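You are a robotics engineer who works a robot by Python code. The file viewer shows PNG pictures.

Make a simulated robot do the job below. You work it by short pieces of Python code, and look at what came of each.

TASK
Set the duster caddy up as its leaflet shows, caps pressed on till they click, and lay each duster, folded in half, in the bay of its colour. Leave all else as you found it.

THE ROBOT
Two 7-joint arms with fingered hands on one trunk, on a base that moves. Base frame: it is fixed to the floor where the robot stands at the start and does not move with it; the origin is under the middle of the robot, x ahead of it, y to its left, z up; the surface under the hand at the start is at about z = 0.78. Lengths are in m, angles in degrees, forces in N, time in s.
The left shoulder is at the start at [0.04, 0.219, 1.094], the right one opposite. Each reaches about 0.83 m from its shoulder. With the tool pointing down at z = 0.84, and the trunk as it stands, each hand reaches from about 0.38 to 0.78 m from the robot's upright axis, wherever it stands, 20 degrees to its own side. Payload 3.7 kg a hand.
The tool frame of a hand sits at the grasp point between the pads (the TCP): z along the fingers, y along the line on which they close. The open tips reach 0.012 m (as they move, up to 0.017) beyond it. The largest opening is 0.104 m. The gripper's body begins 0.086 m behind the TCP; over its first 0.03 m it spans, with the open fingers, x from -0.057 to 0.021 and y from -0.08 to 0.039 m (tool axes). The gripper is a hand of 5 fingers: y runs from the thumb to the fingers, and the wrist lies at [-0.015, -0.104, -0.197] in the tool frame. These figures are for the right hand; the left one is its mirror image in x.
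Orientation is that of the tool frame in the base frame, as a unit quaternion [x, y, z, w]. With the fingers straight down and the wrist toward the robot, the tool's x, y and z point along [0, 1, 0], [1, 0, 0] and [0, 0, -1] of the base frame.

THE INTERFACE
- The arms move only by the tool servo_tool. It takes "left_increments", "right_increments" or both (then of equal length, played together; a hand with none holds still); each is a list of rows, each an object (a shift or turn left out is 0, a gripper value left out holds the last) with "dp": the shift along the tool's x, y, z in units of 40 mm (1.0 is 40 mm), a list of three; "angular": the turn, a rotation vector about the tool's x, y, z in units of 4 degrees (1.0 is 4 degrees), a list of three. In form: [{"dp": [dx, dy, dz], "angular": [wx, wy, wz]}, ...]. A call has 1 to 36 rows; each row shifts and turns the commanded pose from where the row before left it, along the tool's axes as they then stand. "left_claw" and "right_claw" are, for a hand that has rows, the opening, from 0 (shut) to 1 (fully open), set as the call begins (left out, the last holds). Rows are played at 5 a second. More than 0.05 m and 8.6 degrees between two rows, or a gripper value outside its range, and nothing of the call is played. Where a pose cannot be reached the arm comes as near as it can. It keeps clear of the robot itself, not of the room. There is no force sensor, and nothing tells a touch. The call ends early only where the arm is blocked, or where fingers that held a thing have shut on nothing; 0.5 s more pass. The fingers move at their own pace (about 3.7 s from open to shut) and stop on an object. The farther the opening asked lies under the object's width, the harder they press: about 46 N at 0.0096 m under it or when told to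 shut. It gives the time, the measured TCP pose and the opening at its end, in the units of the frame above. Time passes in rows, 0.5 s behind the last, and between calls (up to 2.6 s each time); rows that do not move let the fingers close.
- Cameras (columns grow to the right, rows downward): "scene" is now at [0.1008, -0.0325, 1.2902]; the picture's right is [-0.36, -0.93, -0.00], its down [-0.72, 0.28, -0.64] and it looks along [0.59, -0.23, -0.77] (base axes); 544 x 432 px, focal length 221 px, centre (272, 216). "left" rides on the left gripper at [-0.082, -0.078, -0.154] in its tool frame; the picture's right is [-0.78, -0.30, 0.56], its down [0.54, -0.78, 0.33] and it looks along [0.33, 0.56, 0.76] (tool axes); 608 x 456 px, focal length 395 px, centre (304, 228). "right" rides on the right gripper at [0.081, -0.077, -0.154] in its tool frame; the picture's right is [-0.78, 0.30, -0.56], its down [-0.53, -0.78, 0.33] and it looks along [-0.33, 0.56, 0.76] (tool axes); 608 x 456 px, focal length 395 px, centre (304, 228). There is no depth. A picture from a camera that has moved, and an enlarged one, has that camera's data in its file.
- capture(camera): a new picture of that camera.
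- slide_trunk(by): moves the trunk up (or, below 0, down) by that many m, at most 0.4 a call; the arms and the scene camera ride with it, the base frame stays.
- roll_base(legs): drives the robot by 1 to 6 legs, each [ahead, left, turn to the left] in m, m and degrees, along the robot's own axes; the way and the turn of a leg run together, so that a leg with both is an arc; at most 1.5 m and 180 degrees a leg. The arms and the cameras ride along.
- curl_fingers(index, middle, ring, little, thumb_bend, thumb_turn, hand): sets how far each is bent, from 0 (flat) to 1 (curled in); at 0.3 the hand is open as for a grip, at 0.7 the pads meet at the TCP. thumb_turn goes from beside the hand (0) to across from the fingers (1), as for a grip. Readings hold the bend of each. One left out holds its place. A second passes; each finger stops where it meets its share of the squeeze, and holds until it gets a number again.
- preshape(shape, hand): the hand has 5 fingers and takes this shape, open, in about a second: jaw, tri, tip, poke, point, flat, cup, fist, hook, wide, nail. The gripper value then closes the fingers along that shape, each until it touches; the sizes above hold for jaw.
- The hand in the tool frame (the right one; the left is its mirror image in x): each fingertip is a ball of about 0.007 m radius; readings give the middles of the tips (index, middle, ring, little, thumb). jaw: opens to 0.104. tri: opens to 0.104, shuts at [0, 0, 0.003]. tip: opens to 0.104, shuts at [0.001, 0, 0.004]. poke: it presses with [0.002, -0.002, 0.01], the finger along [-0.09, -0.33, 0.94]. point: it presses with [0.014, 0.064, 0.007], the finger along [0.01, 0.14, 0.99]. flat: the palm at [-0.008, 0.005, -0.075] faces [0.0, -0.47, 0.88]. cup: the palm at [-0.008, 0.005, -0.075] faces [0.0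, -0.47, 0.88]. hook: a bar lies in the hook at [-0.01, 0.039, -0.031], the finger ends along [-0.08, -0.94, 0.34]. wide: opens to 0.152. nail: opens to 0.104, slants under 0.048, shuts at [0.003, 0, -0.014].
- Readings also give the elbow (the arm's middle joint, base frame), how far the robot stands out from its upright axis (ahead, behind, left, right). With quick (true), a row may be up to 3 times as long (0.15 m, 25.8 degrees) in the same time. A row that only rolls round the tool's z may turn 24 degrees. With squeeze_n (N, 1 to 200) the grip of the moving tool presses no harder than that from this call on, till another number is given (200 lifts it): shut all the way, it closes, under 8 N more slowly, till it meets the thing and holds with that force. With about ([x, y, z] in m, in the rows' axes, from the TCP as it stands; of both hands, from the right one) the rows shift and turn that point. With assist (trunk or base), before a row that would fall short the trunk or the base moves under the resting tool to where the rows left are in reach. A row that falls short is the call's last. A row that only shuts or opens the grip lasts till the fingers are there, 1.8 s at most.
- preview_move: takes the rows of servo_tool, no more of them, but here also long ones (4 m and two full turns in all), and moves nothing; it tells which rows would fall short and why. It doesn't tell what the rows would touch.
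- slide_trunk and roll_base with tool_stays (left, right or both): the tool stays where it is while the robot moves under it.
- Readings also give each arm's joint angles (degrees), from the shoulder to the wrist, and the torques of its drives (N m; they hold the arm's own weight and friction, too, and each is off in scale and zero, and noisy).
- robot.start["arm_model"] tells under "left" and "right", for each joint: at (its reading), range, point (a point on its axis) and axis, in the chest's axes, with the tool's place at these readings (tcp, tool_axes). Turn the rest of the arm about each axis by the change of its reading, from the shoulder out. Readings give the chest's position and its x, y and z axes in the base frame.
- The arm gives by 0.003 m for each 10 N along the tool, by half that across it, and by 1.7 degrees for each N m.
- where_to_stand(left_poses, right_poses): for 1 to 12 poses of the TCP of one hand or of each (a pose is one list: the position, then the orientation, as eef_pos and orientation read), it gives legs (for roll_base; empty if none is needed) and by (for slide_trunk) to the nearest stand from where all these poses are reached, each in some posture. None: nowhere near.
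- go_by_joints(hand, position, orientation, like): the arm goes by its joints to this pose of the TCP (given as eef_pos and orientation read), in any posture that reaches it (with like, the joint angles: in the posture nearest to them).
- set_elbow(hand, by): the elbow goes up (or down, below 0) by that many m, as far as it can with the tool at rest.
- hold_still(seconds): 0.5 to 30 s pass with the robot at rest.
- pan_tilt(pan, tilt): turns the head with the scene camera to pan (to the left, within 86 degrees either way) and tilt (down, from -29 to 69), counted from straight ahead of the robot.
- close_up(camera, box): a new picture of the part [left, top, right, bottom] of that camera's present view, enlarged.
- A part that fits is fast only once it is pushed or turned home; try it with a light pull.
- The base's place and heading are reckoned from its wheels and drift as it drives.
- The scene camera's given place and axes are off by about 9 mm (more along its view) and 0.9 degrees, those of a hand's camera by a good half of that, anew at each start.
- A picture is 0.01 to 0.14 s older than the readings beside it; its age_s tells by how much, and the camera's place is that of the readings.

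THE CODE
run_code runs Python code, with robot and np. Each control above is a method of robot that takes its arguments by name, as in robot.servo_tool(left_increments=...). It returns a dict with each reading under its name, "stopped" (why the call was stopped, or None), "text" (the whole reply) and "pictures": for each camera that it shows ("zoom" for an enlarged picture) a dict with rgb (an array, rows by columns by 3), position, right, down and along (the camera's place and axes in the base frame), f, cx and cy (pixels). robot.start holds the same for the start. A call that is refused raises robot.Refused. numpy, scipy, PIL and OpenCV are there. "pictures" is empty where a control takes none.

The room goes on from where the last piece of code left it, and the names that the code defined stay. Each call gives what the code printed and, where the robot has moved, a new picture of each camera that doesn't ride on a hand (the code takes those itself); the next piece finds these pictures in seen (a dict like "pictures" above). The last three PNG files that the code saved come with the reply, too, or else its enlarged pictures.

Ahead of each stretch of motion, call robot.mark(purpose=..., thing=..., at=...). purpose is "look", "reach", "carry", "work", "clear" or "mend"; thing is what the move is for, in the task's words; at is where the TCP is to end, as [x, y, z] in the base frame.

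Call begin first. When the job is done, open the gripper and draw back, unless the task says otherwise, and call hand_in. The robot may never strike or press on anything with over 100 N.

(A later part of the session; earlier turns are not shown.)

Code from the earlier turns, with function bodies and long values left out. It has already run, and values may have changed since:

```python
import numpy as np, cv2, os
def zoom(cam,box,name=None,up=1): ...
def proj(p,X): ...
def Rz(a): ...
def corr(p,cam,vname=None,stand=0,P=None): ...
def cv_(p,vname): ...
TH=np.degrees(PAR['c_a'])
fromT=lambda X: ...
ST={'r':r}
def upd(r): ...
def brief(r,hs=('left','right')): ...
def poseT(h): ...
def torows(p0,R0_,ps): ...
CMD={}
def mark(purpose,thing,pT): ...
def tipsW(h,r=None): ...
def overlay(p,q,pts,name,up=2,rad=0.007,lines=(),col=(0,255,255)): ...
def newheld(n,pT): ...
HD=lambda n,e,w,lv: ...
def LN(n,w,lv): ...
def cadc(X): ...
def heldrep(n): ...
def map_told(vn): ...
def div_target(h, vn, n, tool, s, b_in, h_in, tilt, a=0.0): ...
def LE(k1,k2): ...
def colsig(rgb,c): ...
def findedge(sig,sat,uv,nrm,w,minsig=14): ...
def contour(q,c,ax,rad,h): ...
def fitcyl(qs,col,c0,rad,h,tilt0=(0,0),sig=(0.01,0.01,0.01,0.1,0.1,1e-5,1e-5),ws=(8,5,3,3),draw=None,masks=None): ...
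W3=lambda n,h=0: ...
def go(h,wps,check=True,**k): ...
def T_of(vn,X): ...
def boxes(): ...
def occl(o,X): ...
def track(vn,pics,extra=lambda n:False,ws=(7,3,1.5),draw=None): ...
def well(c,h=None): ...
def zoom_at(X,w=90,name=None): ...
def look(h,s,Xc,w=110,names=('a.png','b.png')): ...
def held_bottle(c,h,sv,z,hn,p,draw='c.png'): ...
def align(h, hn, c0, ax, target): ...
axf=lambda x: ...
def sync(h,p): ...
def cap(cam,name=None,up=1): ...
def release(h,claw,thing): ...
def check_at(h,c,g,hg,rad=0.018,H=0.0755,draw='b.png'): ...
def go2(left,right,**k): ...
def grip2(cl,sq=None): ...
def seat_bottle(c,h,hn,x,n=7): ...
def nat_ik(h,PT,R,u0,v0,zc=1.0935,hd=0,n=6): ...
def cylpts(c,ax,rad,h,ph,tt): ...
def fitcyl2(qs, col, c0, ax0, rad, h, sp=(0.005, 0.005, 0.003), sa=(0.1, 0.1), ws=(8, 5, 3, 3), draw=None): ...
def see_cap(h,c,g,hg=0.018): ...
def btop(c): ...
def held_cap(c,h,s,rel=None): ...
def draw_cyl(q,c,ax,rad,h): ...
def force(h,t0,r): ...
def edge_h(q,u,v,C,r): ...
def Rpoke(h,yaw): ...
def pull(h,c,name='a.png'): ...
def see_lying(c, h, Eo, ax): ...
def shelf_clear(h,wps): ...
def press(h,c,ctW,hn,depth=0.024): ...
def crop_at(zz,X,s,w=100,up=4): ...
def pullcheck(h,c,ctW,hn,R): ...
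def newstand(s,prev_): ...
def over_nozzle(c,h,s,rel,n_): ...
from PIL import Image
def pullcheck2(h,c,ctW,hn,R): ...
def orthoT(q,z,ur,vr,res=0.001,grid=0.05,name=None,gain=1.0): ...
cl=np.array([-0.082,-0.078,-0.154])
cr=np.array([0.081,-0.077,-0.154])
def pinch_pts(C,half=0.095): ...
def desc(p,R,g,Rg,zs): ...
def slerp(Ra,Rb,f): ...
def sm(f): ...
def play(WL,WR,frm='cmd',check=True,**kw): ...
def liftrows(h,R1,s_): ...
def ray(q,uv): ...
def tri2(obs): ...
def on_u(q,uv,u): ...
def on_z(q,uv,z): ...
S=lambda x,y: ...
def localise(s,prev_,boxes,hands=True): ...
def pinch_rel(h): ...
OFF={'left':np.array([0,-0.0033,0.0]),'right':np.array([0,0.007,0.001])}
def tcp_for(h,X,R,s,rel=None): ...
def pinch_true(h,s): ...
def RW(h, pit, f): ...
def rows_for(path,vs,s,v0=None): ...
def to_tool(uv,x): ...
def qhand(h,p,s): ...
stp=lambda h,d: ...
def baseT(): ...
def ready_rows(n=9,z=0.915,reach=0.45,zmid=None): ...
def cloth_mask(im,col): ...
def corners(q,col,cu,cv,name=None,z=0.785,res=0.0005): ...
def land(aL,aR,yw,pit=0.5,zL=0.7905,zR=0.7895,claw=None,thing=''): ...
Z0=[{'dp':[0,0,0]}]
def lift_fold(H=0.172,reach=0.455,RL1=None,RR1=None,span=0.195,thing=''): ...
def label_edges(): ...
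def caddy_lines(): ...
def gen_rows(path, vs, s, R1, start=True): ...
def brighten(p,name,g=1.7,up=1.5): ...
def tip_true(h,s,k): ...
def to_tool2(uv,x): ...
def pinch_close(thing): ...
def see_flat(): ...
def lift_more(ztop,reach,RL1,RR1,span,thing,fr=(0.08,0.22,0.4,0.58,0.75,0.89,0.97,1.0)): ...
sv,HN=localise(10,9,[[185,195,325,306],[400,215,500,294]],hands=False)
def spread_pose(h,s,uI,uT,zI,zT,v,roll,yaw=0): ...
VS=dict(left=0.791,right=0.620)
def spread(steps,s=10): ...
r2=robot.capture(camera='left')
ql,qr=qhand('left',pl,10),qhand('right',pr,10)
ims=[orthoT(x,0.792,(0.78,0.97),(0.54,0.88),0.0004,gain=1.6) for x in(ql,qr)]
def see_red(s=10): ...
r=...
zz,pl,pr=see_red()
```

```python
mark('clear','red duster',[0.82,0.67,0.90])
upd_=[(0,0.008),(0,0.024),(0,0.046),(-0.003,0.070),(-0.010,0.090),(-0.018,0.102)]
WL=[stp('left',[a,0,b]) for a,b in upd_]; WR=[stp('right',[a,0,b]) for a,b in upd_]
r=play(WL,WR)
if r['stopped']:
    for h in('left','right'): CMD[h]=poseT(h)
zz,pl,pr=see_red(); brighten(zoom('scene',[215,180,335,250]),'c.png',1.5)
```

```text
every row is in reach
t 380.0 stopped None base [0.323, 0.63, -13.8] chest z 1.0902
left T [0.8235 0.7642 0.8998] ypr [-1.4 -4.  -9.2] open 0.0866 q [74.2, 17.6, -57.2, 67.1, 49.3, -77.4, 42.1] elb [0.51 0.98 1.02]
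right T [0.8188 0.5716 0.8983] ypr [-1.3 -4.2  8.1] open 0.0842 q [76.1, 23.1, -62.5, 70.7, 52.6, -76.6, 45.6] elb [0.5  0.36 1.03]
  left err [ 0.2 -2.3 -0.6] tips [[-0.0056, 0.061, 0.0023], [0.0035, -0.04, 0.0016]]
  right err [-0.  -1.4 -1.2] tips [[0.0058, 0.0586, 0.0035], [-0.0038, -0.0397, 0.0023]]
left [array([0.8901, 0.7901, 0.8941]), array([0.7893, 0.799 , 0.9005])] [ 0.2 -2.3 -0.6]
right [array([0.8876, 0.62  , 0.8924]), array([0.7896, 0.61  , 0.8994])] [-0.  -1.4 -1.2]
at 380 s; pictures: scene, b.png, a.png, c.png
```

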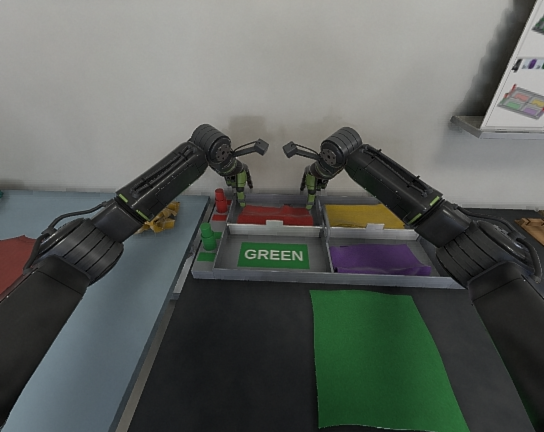

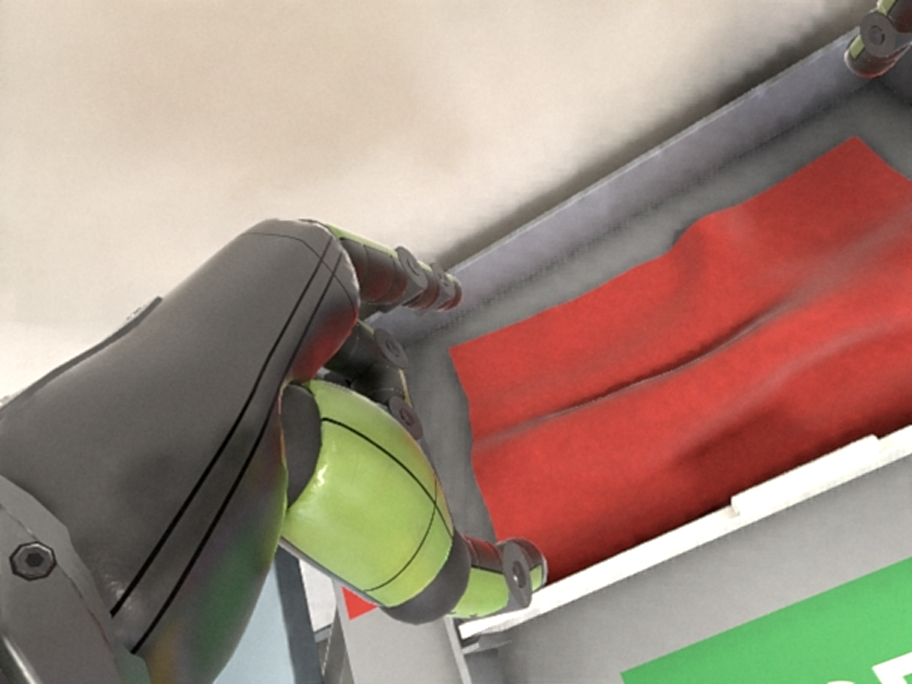

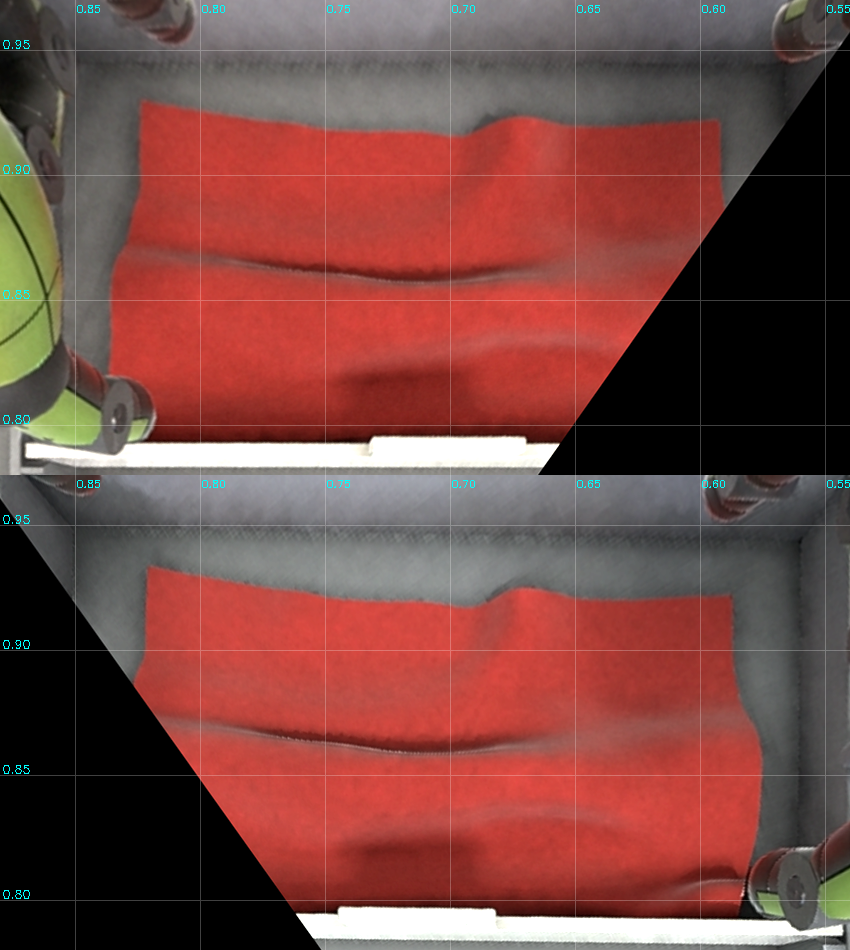

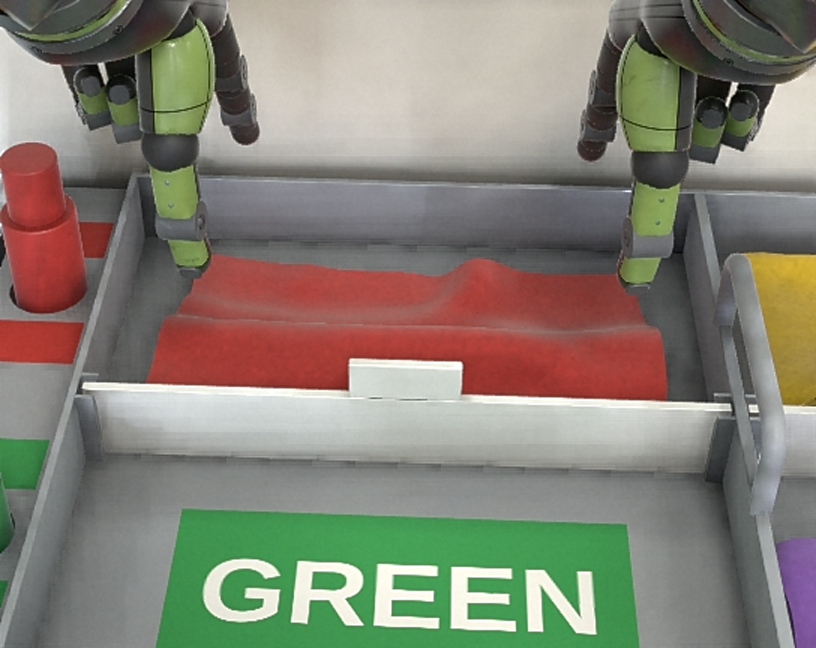

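```python
def mosaic(h,s,ur,vr,zoomf=2.5):
    p=cap(h); q=qhand(h,p,s); C=np.array([[u,v,z] for u in ur for v in vr for z in(0.785,0.82)]); uv=proj(q,C@Rz(TH).T)
    x0,y0=np.clip(uv.min(0),0,[608,456]); x1,y1=np.clip(uv.max(0),0,[608,456]); w,hh=608/zoomf,456/zoomf; out=[]
    nx=int(np.ceil((x1-x0)/(w*0.9))); ny=int(np.ceil((y1-y0)/(hh*0.9)))
    for x in np.linspace(x0,max(x0,x1-w),nx):
        for y in np.linspace(y0,max(y0,y1-hh),ny):
            x,y=min(x,608-w),min(y,456-hh); out.append(qhand(h,zoom(h,[x,y,x+w,y+hh]),s))
    return out
def warp(qs,z,ur,vr,res,dv=0,du=0):
    us=np.arange(ur[1],ur[0],-res); vs_=np.arange(vr[1],vr[0],-res); V,U=np.meshgrid(vs_,us); P=np.stack([U+du,V+dv,np.full_like(U,z)],-1)@Rz(TH).T
    acc=np.zeros(U.shape,np.float32); wt=np.zeros(U.shape,np.float32)
    for q in qs:
        if 'hp' not in q:
            g=q['rgb'].astype(np.float32).sum(2); g=np.log(g+20); q['hp']=cv2.GaussianBlur(g,(0,0),1.2)-cv2.GaussianBlur(g,(0,0),7)
        uv=proj(q,P).astype(np.float32)-0.5; H,Wd=q['hp'].shape; m=((uv[...,0]>3)&(uv[...,0]<Wd-4)&(uv[...,1]>3)&(uv[...,1]<H-4)).astype(np.float32)
        acc+=m*cv2.remap(q['hp'],uv[...,0],uv[...,1],cv2.INTER_LINEAR); wt+=m
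    return acc/np.maximum(wt,1e-6),wt>0
def sweep(QA,QB,ur,vr,zs,res=0.0005,sig=6,du=0,dv=0):
    sc=[]
    for z in zs:
        A,ma=warp(QA,z,ur,vr,res); B,mb=warp(QB,z,ur,vr,res,dv,du); G=lambda x:cv2.GaussianBlur(x,(0,0),sig)
        A=np.clip(A,-0.03,0.03); B=np.clip(B,-0.03,0.03)
        sc.append(G(A*B)/np.sqrt(G(A*A)*G(B*B)+1e-12)*(ma&mb))
    sc=np.array(sc); return zs[sc.argmax(0)],sc.max(0)
ur,vr=(0.785,0.945),(0.565,0.85)
QL=mosaic('left',10,ur,vr); QR=mosaic('right',10,ur,vr); print(len(QL),len(QR))
zs=np.arange(0.765,0.83,0.0015)
for du in(-0.002,0,0.001,0.002,0.003,0.004):
    Hh,sc=sweep(QL,QR,(0.81,0.91),(0.66,0.78),zs,du=du); print(du,sc.mean().round(3),np.median(Hh))
```

```text
6 6
-0.002 0.236 0.8054999999999986
0 0.429 0.7979999999999988
0.001 0.641 0.7889999999999991
0.002 0.76 0.7829999999999994
0.003 0.629 0.7829999999999994
0.004 0.414 0.7904999999999991
at 380 s; pictures: 822_zoom.png, 823_zoom.png, 824_zoom.png
```

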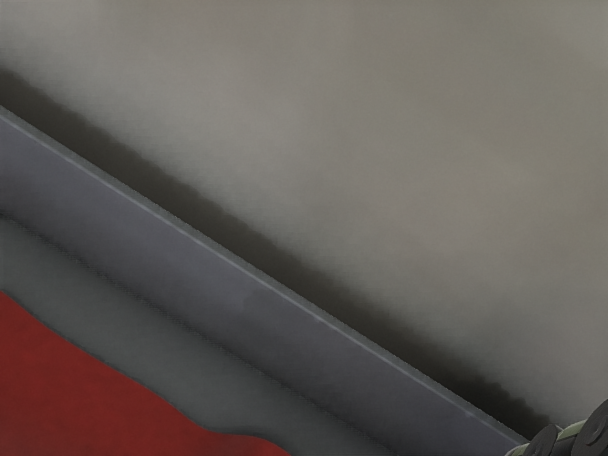

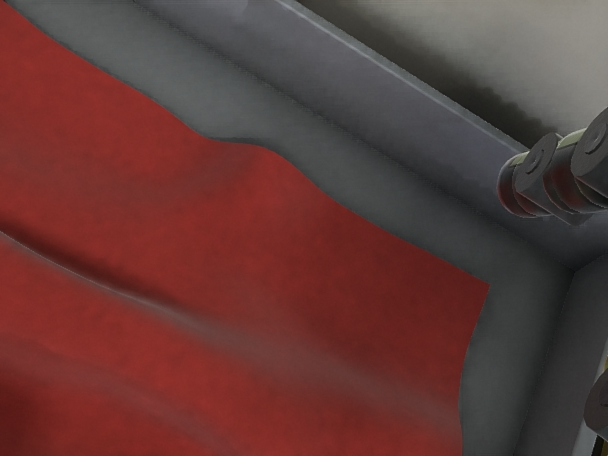

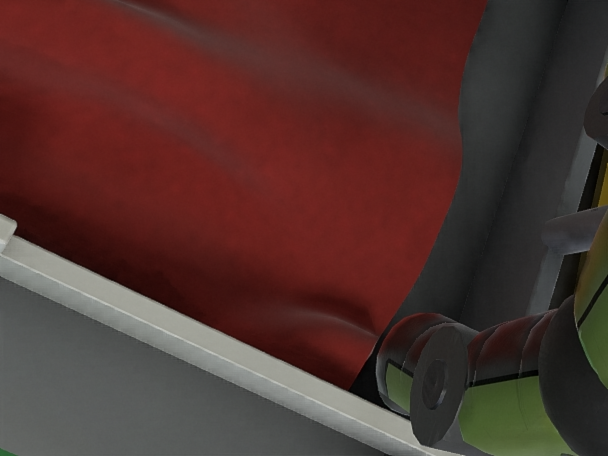

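```python
zs=np.arange(0.775,0.835,0.001)
Hh,sc=sweep(QL,QR,ur,vr,zs,du=0.002,dv=-0.004,sig=5)
def show_h(Hh,sc,ur,vr,name,res=0.0005,th=0.5):
    im=cv2.applyColorMap(np.clip((Hh-0.783)/0.04*255,0,255).astype(np.uint8),cv2.COLORMAP_TURBO)[...,::-1].copy(); im[sc<th]=40
    im=cv2.resize(im,None,fx=2,fy=2,interpolation=cv2.INTER_NEAREST)
    for x in np.arange(np.ceil(ur[0]/0.02)*0.02,ur[1],0.02): cv2.putText(im,'%.2f-'%x,(2,int((ur[1]-x)/res*2)+4),0,0.45,(255,255,255),1)
    for y in np.arange(np.ceil(vr[0]/0.05)*0.05,vr[1],0.05): cv2.putText(im,'|%.2f'%y,(int((vr[1]-y)/res*2),12),0,0.45,(255,255,255),1)
    Image.fromarray(im).save(name)
show_h(Hh,sc,ur,vr,'a.png')
us=np.arange(ur[1],ur[0],-0.0005)
for v in(0.80,0.76,0.71,0.64,0.61):
    j=int((vr[1]-v)/0.0005); hh=np.where(sc[:,j-10:j+10]>0.5,Hh[:,j-10:j+10],np.nan)
    with np.errstate(all='ignore'):
        import warnings; warnings.simplefilter('ignore'); pr_=np.nanmedian(hh,1)
    print(v,' '.join('%d:%s'%(round(u*1000),'-' if np.isnan(x) else int(round((x-0.785)*1000))) for u,x in list(zip(us,pr_))[20::12]))
```

```text
0.8 935:4 929:18 923:41 917:49 911:49 905:8 899:- 893:11 887:- 881:15 875:-10 869:-3 863:17 857:29 851:3 845:30 839:- 833:- 827:- 821:- 815:- 809:- 803:- 797:- 791:-
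0.76 935:-10 929:33 923:40 917:49 911:11 905:43 899:9 893:9 887:8 881:11 875:-10 869:-9 863:4 857:18 851:27 845:32 839:32 833:30 827:27 821:23 815:20 809:21 803:22 797:6 791:-7
0.71 935:18 929:-3 923:5 917:18 911:27 905:39 899:47 893:49 887:8 881:10 875:12 869:-8 863:12 857:12 851:25 845:35 839:35 833:31 827:23 821:7 815:15 809:19 803:-9 797:-9 791:39
0.64 935:-7 929:3 923:13 917:25 911:35 905:45 899:2 893:4 887:-8 881:1 875:7 869:-9 863:37 857:49 851:- 845:- 839:- 833:- 827:- 821:- 815:- 809:- 803:- 797:- 791:-
0.61 935:5 929:8 923:17 917:28 911:37 905:- 899:- 893:- 887:- 881:-10 875:-6 869:5 863:-1 857:5 851:- 845:- 839:- 833:- 827:- 821:- 815:- 809:- 803:- 797:- 791:-
at 380 s; pictures: a.png
```

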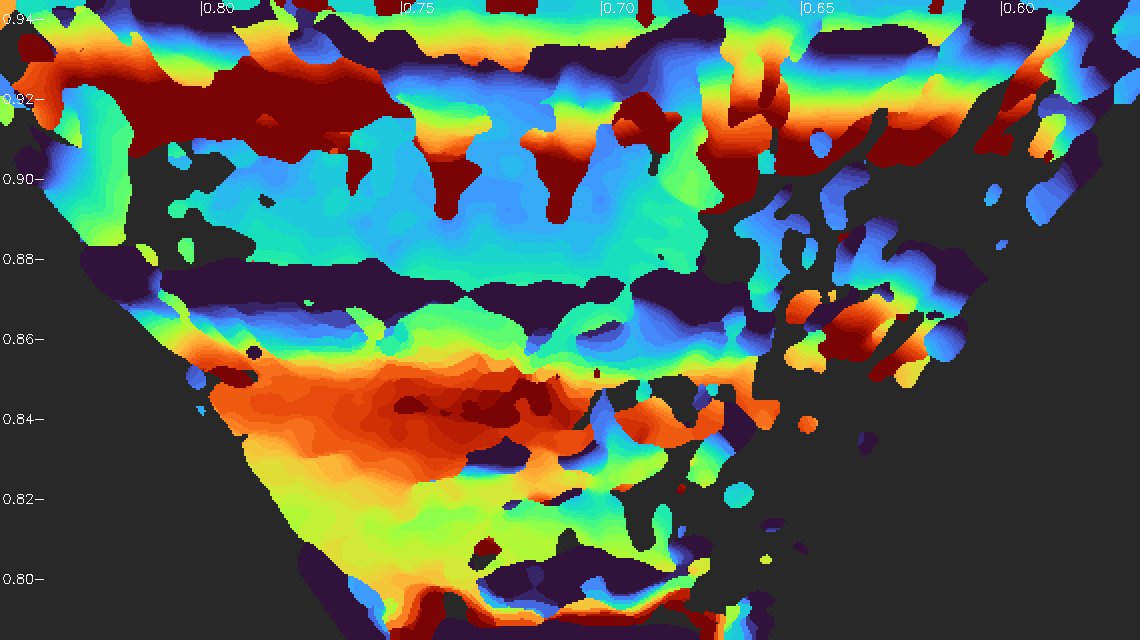

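```python
VS=dict(left=0.794,right=0.618); RO=dict(left=-8,right=8)
UI=dict(left=0.923,right=0.919); W={}
fr=np.array([0.03,0.1,0.22,0.38,0.55,0.7,0.82,0.91,0.97,1.0])
for h in VS:
    (g,Rg),c=spread_pose(h,10,UI[h],UI[h]-0.040,0.7895,0.7905,VS[h],RO[h]); p,R=CMD[h]
    fl=[0.08,0.22,0.42,0.63,0.82,0.95,1,1,1,1]
    W[h]=[(np.r_[p[:2]+(g[:2]-p[:2])*a,p[2]+(g[2]-p[2])*f],slerp(R,Rg,a)) for f,a in zip(fr,fl)]
print(c,[float(np.linalg.norm(l[0]+OFF['left']+l[1]@cl-r_[0]-OFF['right']-r_[1]@cr).round(3)) for l,r_ in zip(W['left'],W['right'])])
# forward reach of the index while it is still closing (it starts at y=0.06, closing about 0.014 m/s)
for i,(p,R) in enumerate(W['left']):
    y=max(0.02,0.061-0.014*0.2*(i+1)); print(round(p[0]+0.0045+y+0.009,3),round(p[2],3),end=' | ')
print(robot.preview_move(left_increments=torows(*CMD['left'],W['left']),right_increments=torows(*CMD['right'],W['right']))['text'].split('\n')[0])
```

```text
0.24531248122581875 [0.067, 0.066, 0.064, 0.062, 0.06, 0.059, 0.059, 0.059, 0.059, 0.059]
0.901 0.897 | 0.908 0.89 | 0.92 0.877 | 0.933 0.86 | 0.944 0.842 | 0.951 0.826 | 0.952 0.813 | 0.949 0.803 | 0.946 0.797 | 0.944 0.793 | every row is in reach
at 380 s; pictures: scene
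```

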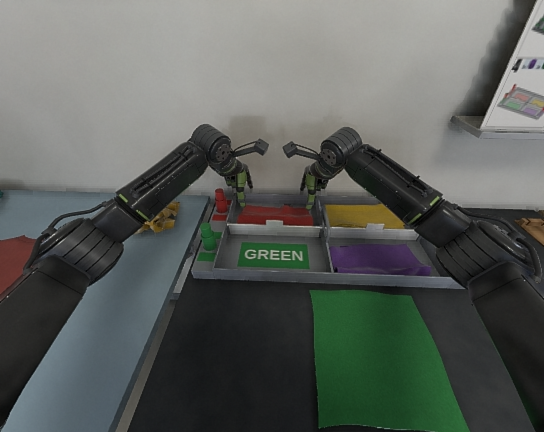

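```python
fr=np.array([0.01,0.03,0.06,0.10,0.15,0.21,0.28,0.36,0.45,0.55,0.66,0.77,0.87,0.94,0.98,1.0]); fl=[sm((i+1)/12) for i in range(16)]
for h in VS:
    (g,Rg),c=spread_pose(h,10,UI[h],UI[h]-0.040,0.7895,0.7905,VS[h],RO[h]); p,R=CMD[h]
    W[h]=[(np.r_[p[:2]+(g[:2]-p[:2])*a,p[2]+(g[2]-p[2])*f],slerp(R,Rg,a)) for f,a in zip(fr,fl)]
print([(round(p[0]+0.0045+max(0.02,0.061-0.014*0.2*(i+1))+0.009,3),round(p[2],3)) for i,(p,R) in enumerate(W['left'])][8:])
mark('mend','red duster',(W['left'][-1][0]+W['right'][-1][0])/2)
r=play(W['left'],W['right'],left_claw=0.245,right_claw=0.245)
zz,pl,pr=see_red()
```

```text
[(np.float64(0.935), np.float64(0.852)), (np.float64(0.938), np.float64(0.842)), (np.float64(0.939), np.float64(0.83)), (np.float64(0.938), np.float64(0.818)), (np.float64(0.935), np.float64(0.807)), (np.float64(0.932), np.float64(0.8)), (np.float64(0.931), np.float64(0.796)), (np.float64(0.931), np.float64(0.793))]
every row is in reach
t 383.7 stopped None base [0.323, 0.63, -13.8] chest z 1.0905
left T [0.8976 0.7583 0.7977] ypr [-1.7  0.1 -8.3] open 0.0268 q [73.1, 1.7, -56.9, 27.7, 46.9, -51.6, 24.7] elb [0.52 0.9  1.01]
right T [0.8891 0.573  0.7971] ypr [-1.4 -0.   8.4] open 0.0245 q [71.4, 10.3, -62.6, 39.6, 48.7, -53.9, 32.6] elb [0.51 0.43 1.  ]
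  left err [ 0.5 -2.6  4.2] tips [[-0.0002, 0.0201, 0.0041], [-0.0001, -0.0202, 0.0029]]
  right err [ 0.6 -0.6  4.6] tips [[0.0008, 0.0188, 0.0041], [0.0005, -0.02, 0.0031]]
left [array([0.9236, 0.7911, 0.7937]), array([0.8833, 0.7915, 0.7948])] [ 0.5 -2.6  4.2]
right [array([0.9184, 0.6182, 0.7941]), array([0.8796, 0.6177, 0.7951])] [ 0.6 -0.6  4.6]
at 384 s; pictures: scene, b.png, c.png, a.png
```

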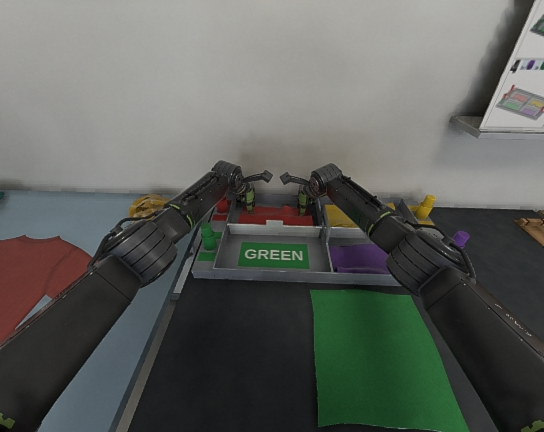

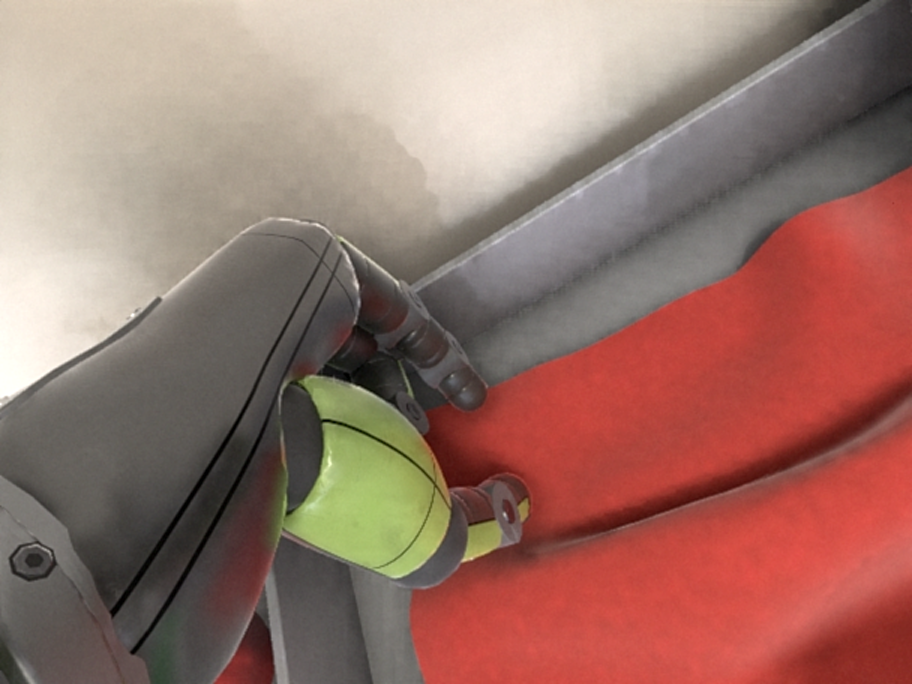

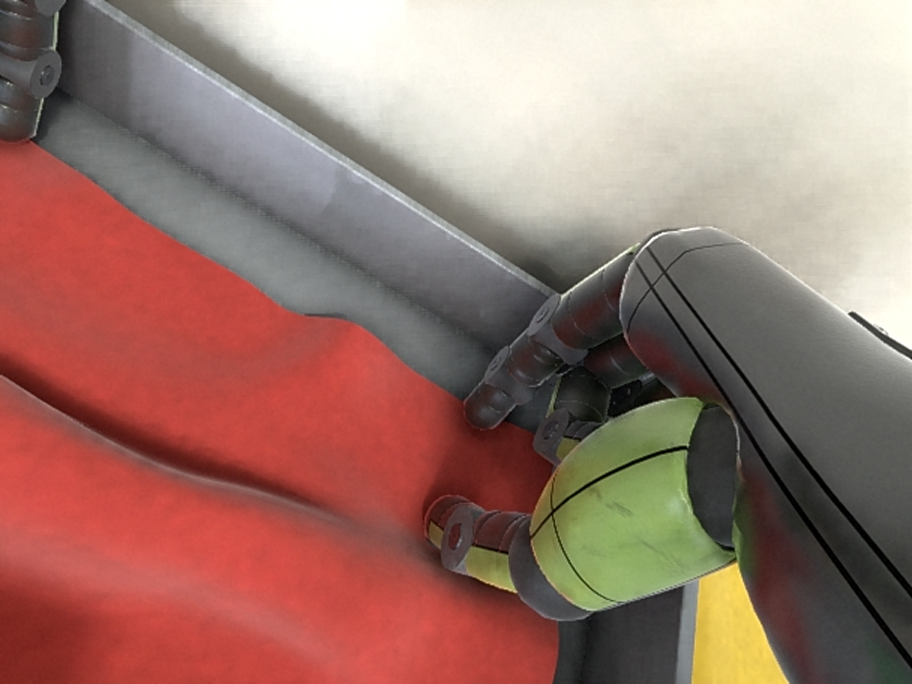

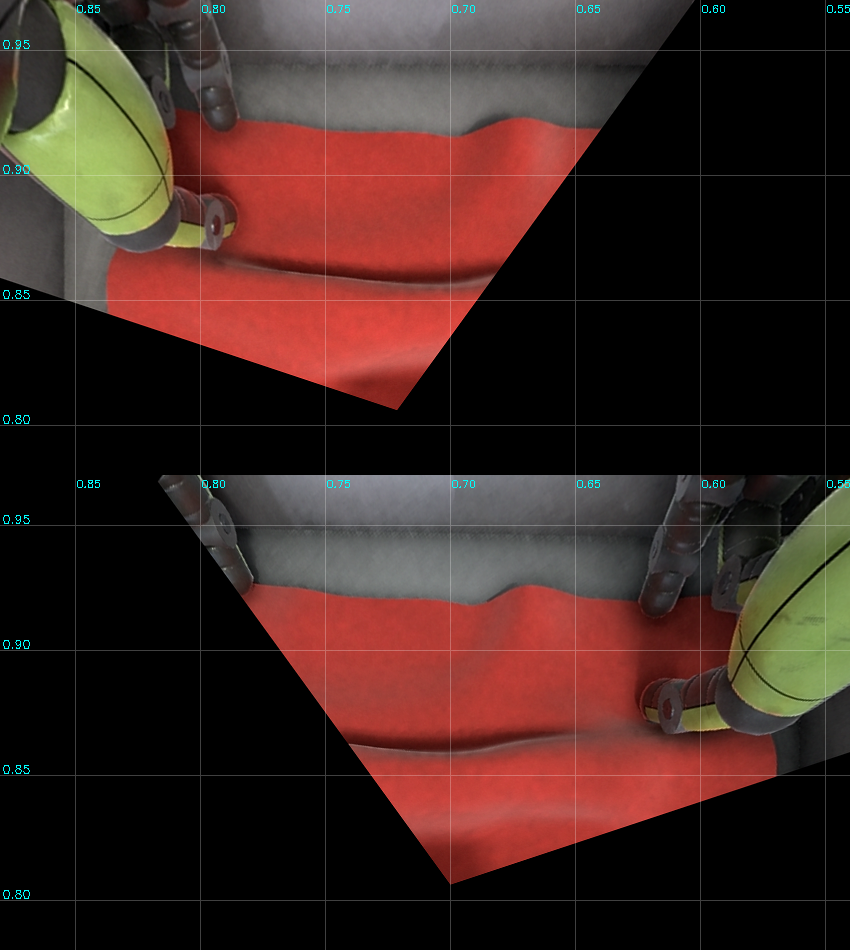

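```python
r=upd(robot.servo_tool(left_increments=Z0*3,right_increments=Z0*3,left_claw=0.0,right_claw=0.0,squeeze_n=20)); brief(r)
for h in VS: print(h,np.array(r[h+'_fingertips'])[[0,4]].tolist())
pl0=cap('left'); pr0=cap('right')
ds=(0.007,0.016,0.029,0.044)
r=play([stp('left',[0,0.003*d/0.044,d]) for d in ds],[stp('right',[0,-0.002*d/0.044,d]) for d in ds],check=False)
pl=cap('left'); pr=cap('right'); brighten(pl,'b.png',1.5); brighten(pr,'c.png',1.6)
Image.fromarray(np.clip(np.hstack([pl0['rgb'],pr0['rgb']])*1.5,0,255).astype(np.uint8)).save('a.png')
```

```text
t 385.6 stopped None base [0.323, 0.63, -13.8] chest z 1.0904
left T [0.8962 0.7576 0.7966] ypr [-1.8 -0.1 -8.3] open 0.0092 q [73.0, 1.6, -56.9, 27.5, 47.0, -51.6, 24.6] elb [0.51 0.89 1.01]
right T [0.8881 0.5734 0.7958] ypr [-1.3 -0.   8.4] open 0.0058 q [71.4, 10.2, -62.5, 39.4, 48.8, -53.9, 32.5] elb [0.51 0.43 1.  ]
left [[-0.0023, 0.0072, 0.0015], [0.0001, -0.0098, 0.0029]]
right [[0.0025, 0.0022, 0.0016], [-0.0005, -0.0148, 0.0034]]
t 387.8 stopped None base [0.323, 0.63, -13.8] chest z 1.0896
left T [0.8968 0.7622 0.8367] ypr [-1.6 -0.2 -8.2] open 0.0088 q [75.9, 5.6, -60.0, 35.4, 49.4, -57.4, 28.4] elb [0.52 0.92 1.02]
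right T [0.8883 0.571  0.8344] ypr [-1.3 -0.1  8.3] open 0.0023 q [74.2, 12.8, -62.7, 45.2, 49.7, -59.2, 34.4] elb [0.51 0.41 1.01]
  left err [-0.3 -1.7 -0.8] tips [[-0.002, 0.0063, 0.0031], [-0.0006, -0.0081, 0.0018]]
  right err [-0.1 -0.7 -2.1] tips [[0.0028, 0.0002, 0.0024], [-0.0005, -0.0148, 0.0034]]
at 388 s; pictures: scene, b.png, c.png, a.png
```

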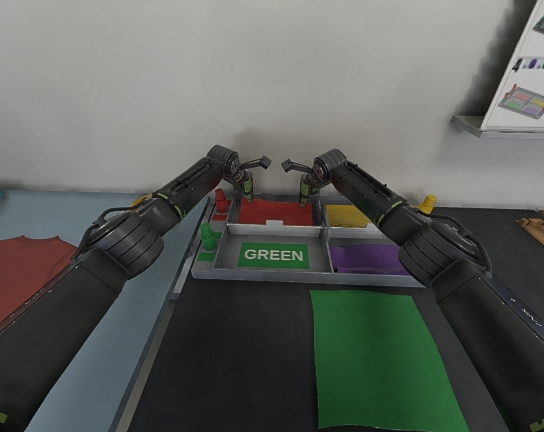

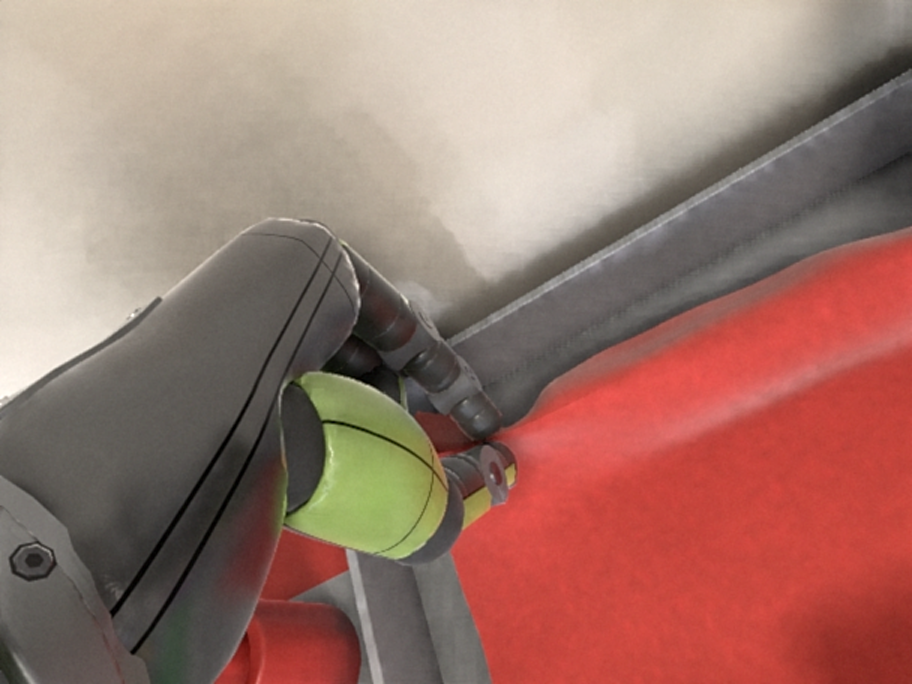

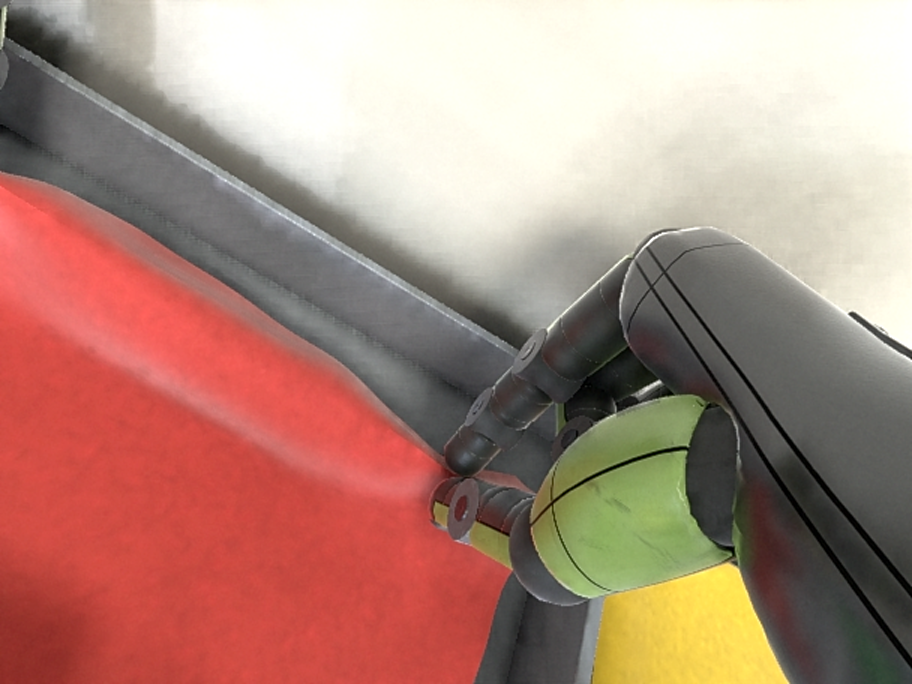

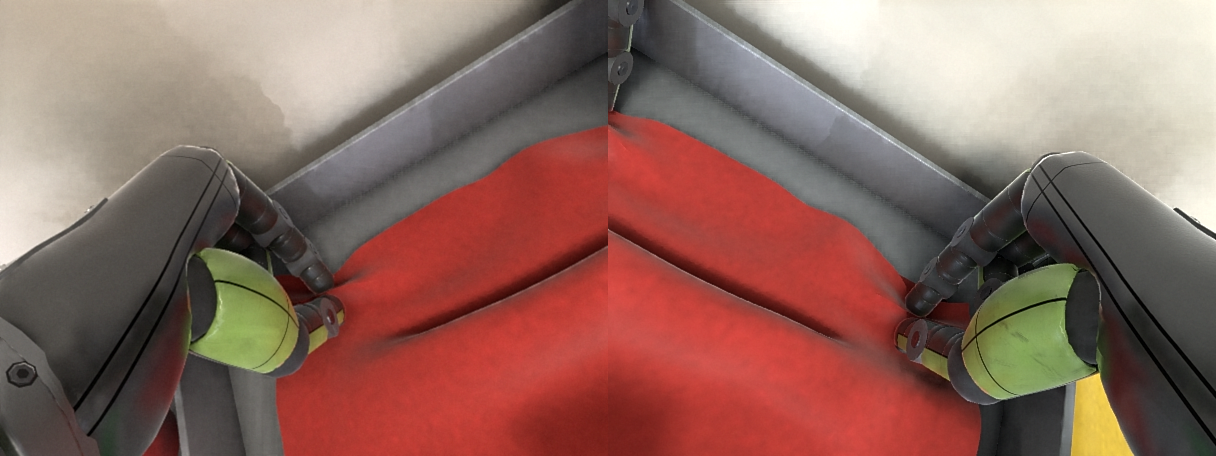

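```python
zz,pl,pr=see_red(10)
brighten(zz,'a.png',1.5,1.5)
for h in('left','right'): print(h,pinch_true(h,10).round(4),pinch_rel(h).round(4),poseT(h)[0].round(4))
print(baseT(), ST['r'].keys())
```

```text
left [array([0.9091, 0.7934, 0.8349]), array([0.8947, 0.795 , 0.836 ])] [-0.1 -1.7  0.2]
right [array([0.8996, 0.6176, 0.8344]), array([0.8847, 0.6144, 0.833 ])] [ 0.4 -1.  -1.1]
left [0.9018 0.7941 0.8355] [-0.0013 -0.0009  0.0024] [0.8969 0.7621 0.8378]
right [0.8921 0.6158 0.8336] [ 0.0012 -0.0073  0.0029] [0.8888 0.5705 0.8353]
[0.16621209 0.68818787 0.        ] dict_keys(['stopped', 'text', 't', 'left_eef_pos', 'left_orientation', 'left_opening', 'left_shape', 'left_bend', 'left_fingertips', 'left_joint angles', 'left_joint torques', 'left_elbow', 'right_eef_pos', 'right_orientation', 'right_opening', 'right_shape', 'right_bend', 'right_fingertips', 'right_joint angles', 'right_joint torques', 'right_elbow', "left joints allow a turn about the tool's z of", "right joints allow a turn about the tool's z of", 'trunk travel left (down, up)', 'robot x, y, heading', 'stands out', 'chest position', 'chest axes', 'head pan, tilt', 'pictures'])
at 388 s; pictures: b.png, c.png, a.png
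```

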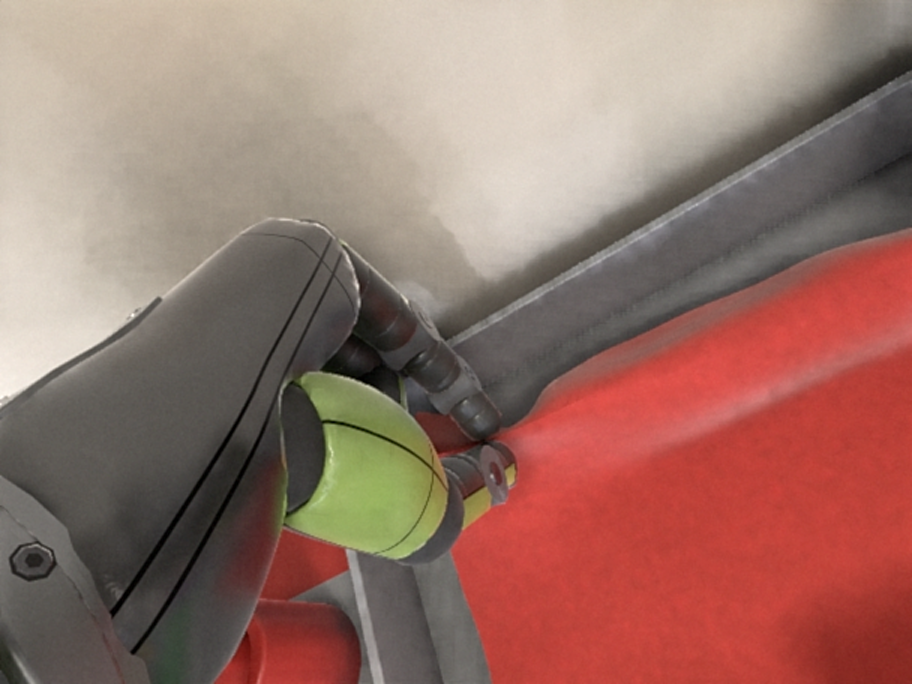

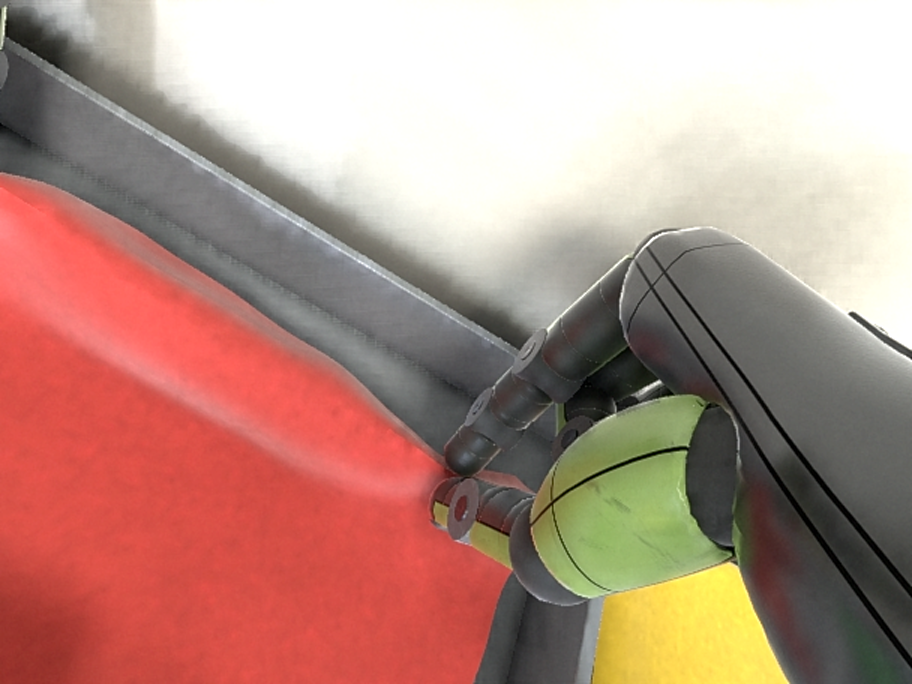

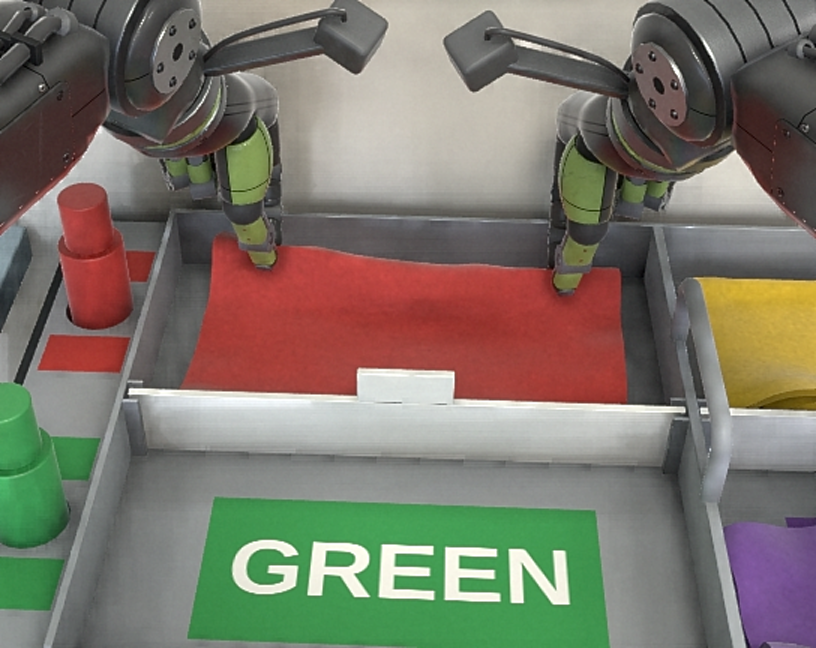

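```python
REL={h:pinch_rel(h) for h in('left','right')}
print(cl,cr)
def camgap(WL,WR): return np.array([np.linalg.norm((a[0]+a[1]@cl)-(b[0]+b[1]@cr)) for a,b in zip(WL,WR)]).round(3)
R1={'left':(-6,2),'right':(14,0)}
path=[(0.897,0.845,2,0.03),(0.897,0.863,4,0.1),(0.898,0.888,8,0.25),(0.901,0.916,12,0.45),(0.905,0.945,16,0.65),(0.910,0.972,19,0.82),(0.914,0.996,20,0.93),(0.917,1.015,20,0.98),(0.919,1.026,20,1.0),(0.92,1.03,20,1.0)]
WL,WR=gen_rows(path,{'left':0.802,'right':0.613},10,R1)
print(camgap(WL,WR))
for a,b in zip(WL,WR): print(a[0].round(3),b[0].round(3))
A=dict(left_increments=torows(*CMD['left'],WL),right_increments=torows(*CMD['right'],WR))
print(robot.preview_move(**A)['text'])
print(ST['r']['left_joint angles'],ST['r']['right_joint angles'])
```

```text
[-0.082 -0.078 -0.154] [ 0.081 -0.077 -0.154]
[0.073 0.072 0.07  0.07  0.071 0.075 0.077 0.078 0.078 0.078]
[0.897 0.762 0.847] [0.889 0.57  0.847]
[0.896 0.763 0.865] [0.889 0.57  0.865]
[0.897 0.764 0.89 ] [0.891 0.57  0.89 ]
[0.899 0.765 0.918] [0.895 0.57  0.918]
[0.902 0.767 0.948] [0.899 0.57  0.948]
[0.905 0.768 0.975] [0.905 0.569 0.976]
[0.909 0.769 0.999] [0.909 0.569 1.   ]
[0.912 0.769 1.018] [0.912 0.569 1.019]
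[0.913 0.769 1.029] [0.914 0.569 1.03 ]
[0.914 0.769 1.033] [0.915 0.569 1.034]
every row is in reach
left fingertips at the last pose, as now bent (base frame): [[1.075, 0.527, 1.032], [1.051, 0.545, 1.086], [1.053, 0.562, 1.093], [1.054, 0.574, 1.098], [1.061, 0.533, 1.027]]
right fingertips at the last pose, as now bent (base frame): [[1.023, 0.34, 1.031], [1.001, 0.329, 1.088], [0.995, 0.312, 1.093], [0.993, 0.3, 1.097], [1.01, 0.337, 1.025]]
[75.9, 5.6, -60.0, 35.4, 49.4, -57.4, 28.4] [74.2, 12.8, -62.7, 45.2, 49.7, -59.2, 34.4]
at 388 s; pictures: scene
```

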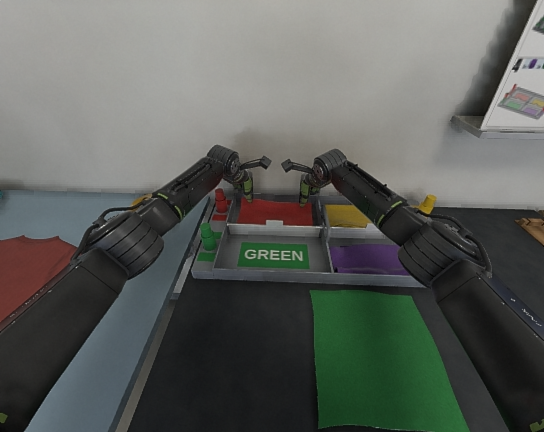

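```python
mark('mend','red duster',(WL[-1][0]+WR[-1][0])/2)
r=play(WL,WR)
for h in('left','right'): print(h,pinch_true(h,10).round(4))
zz=zoom('scene',[190,70,360,260]); brighten(zz,'a.png',1.4,1.3)
pl=cap('left'); pr=cap('right'); brighten(pl,'b.png',1.4); brighten(pr,'c.png',1.3)
```

```text
every row is in reach
t 390.4 stopped None base [0.323, 0.63, -13.8] chest z 1.0911
left T [0.9139 0.767  1.0323] ypr [-7.3 20.   1.8] open 0.0085 q [86.2, 12.3, -59.3, 56.2, 38.2, -63.5, 32.4] elb [0.52 0.95 1.08]
right T [0.9151 0.5676 1.0327] ypr [12.5 19.9  0.2] open 0.0016 q [86.8, 18.7, -61.0, 56.9, 50.2, -57.9, 23.6] elb [0.51 0.38 1.08]
  left err [-0.6 -2.2 -0.4] tips [[-0.0021, 0.0084, 0.0031], [-0.0006, -0.0081, 0.0018]]
  right err [-0.2 -1.2 -1.5] tips [[0.0032, 0.0007, 0.0028], [0.0002, -0.0139, 0.0028]]
left [0.9205 0.7997 1.03  ]
right [0.9203 0.6124 1.0288]
at 391 s; pictures: scene, a.png, b.png, c.png
```

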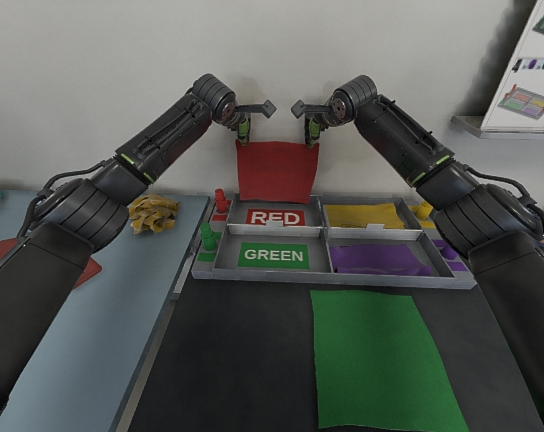

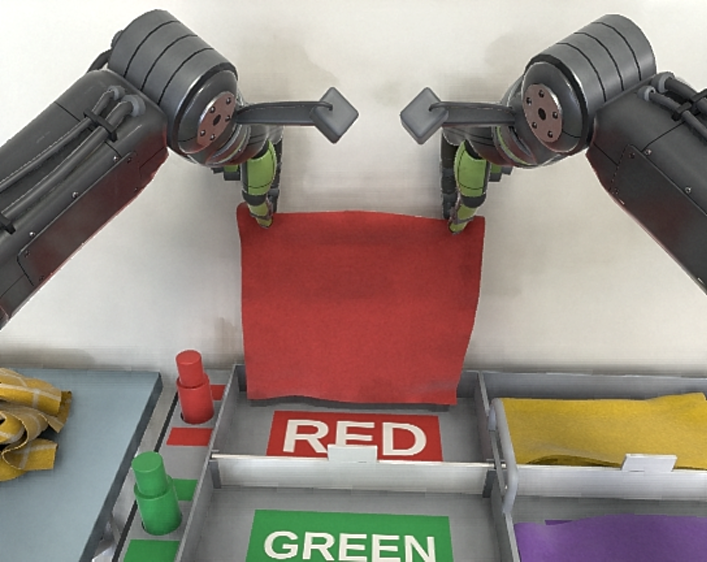

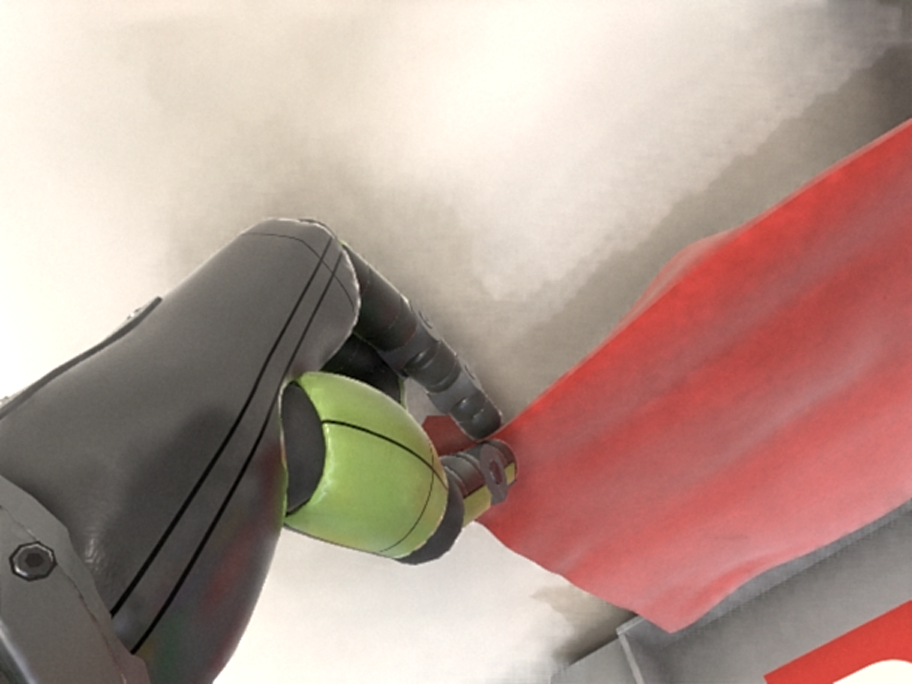

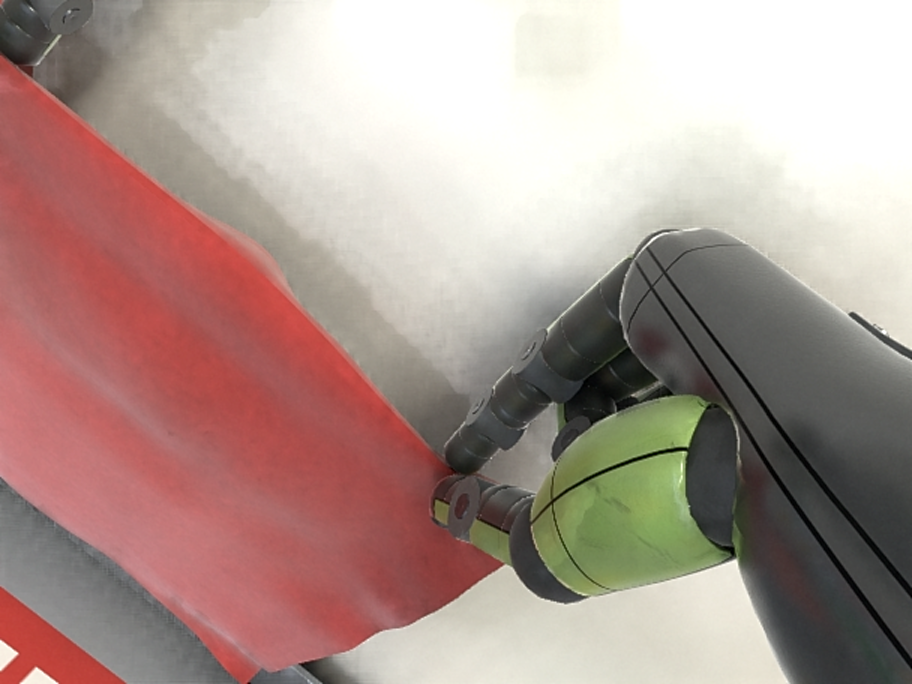

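```python
z2=zoom('scene',[225,180,325,235]); brighten(z2,'a.png',1.5,1.3)
q=cv_(z2,sv); ql,qr=qhand('left',pl,10),qhand('right',pr,10)
print(z2['rgb'].shape)
for X in ([0.92,0.83,0.80],[0.92,0.585,0.80],[0.92,0.83,0.785],[0.92,0.585,0.785]):
    print(X,proj(q,fromT(np.array(X))).round(1)*1.3)
print('left cam corner',[on_z(ql,np.array([672,631])/1.5,z) for z in(0.785,0.795,0.805,0.815)])
print('right cam corner',[on_z(qr,np.array([245,682])/1.5,z) for z in(0.785,0.795,0.805,0.815)])
```

```text
(432, 544, 3)
[0.92, 0.83, 0.8] [118.82 257.53]
[0.92, 0.585, 0.8] [600.86 271.83]
[0.92, 0.83, 0.785] [121.16 280.28]
[0.92, 0.585, 0.785] [597.35 294.71]
left cam corner [array([0.9548, 0.8445, 0.785 ]), array([0.9501, 0.8415, 0.795 ]), array([0.9453, 0.8385, 0.805 ]), array([0.9406, 0.8355, 0.815 ])]
right cam corner [array([0.9453, 0.5818, 0.785 ]), array([0.9408, 0.5841, 0.795 ]), array([0.9363, 0.5864, 0.805 ]), array([0.9318, 0.5886, 0.815 ])]
at 394 s; pictures: a.png
```

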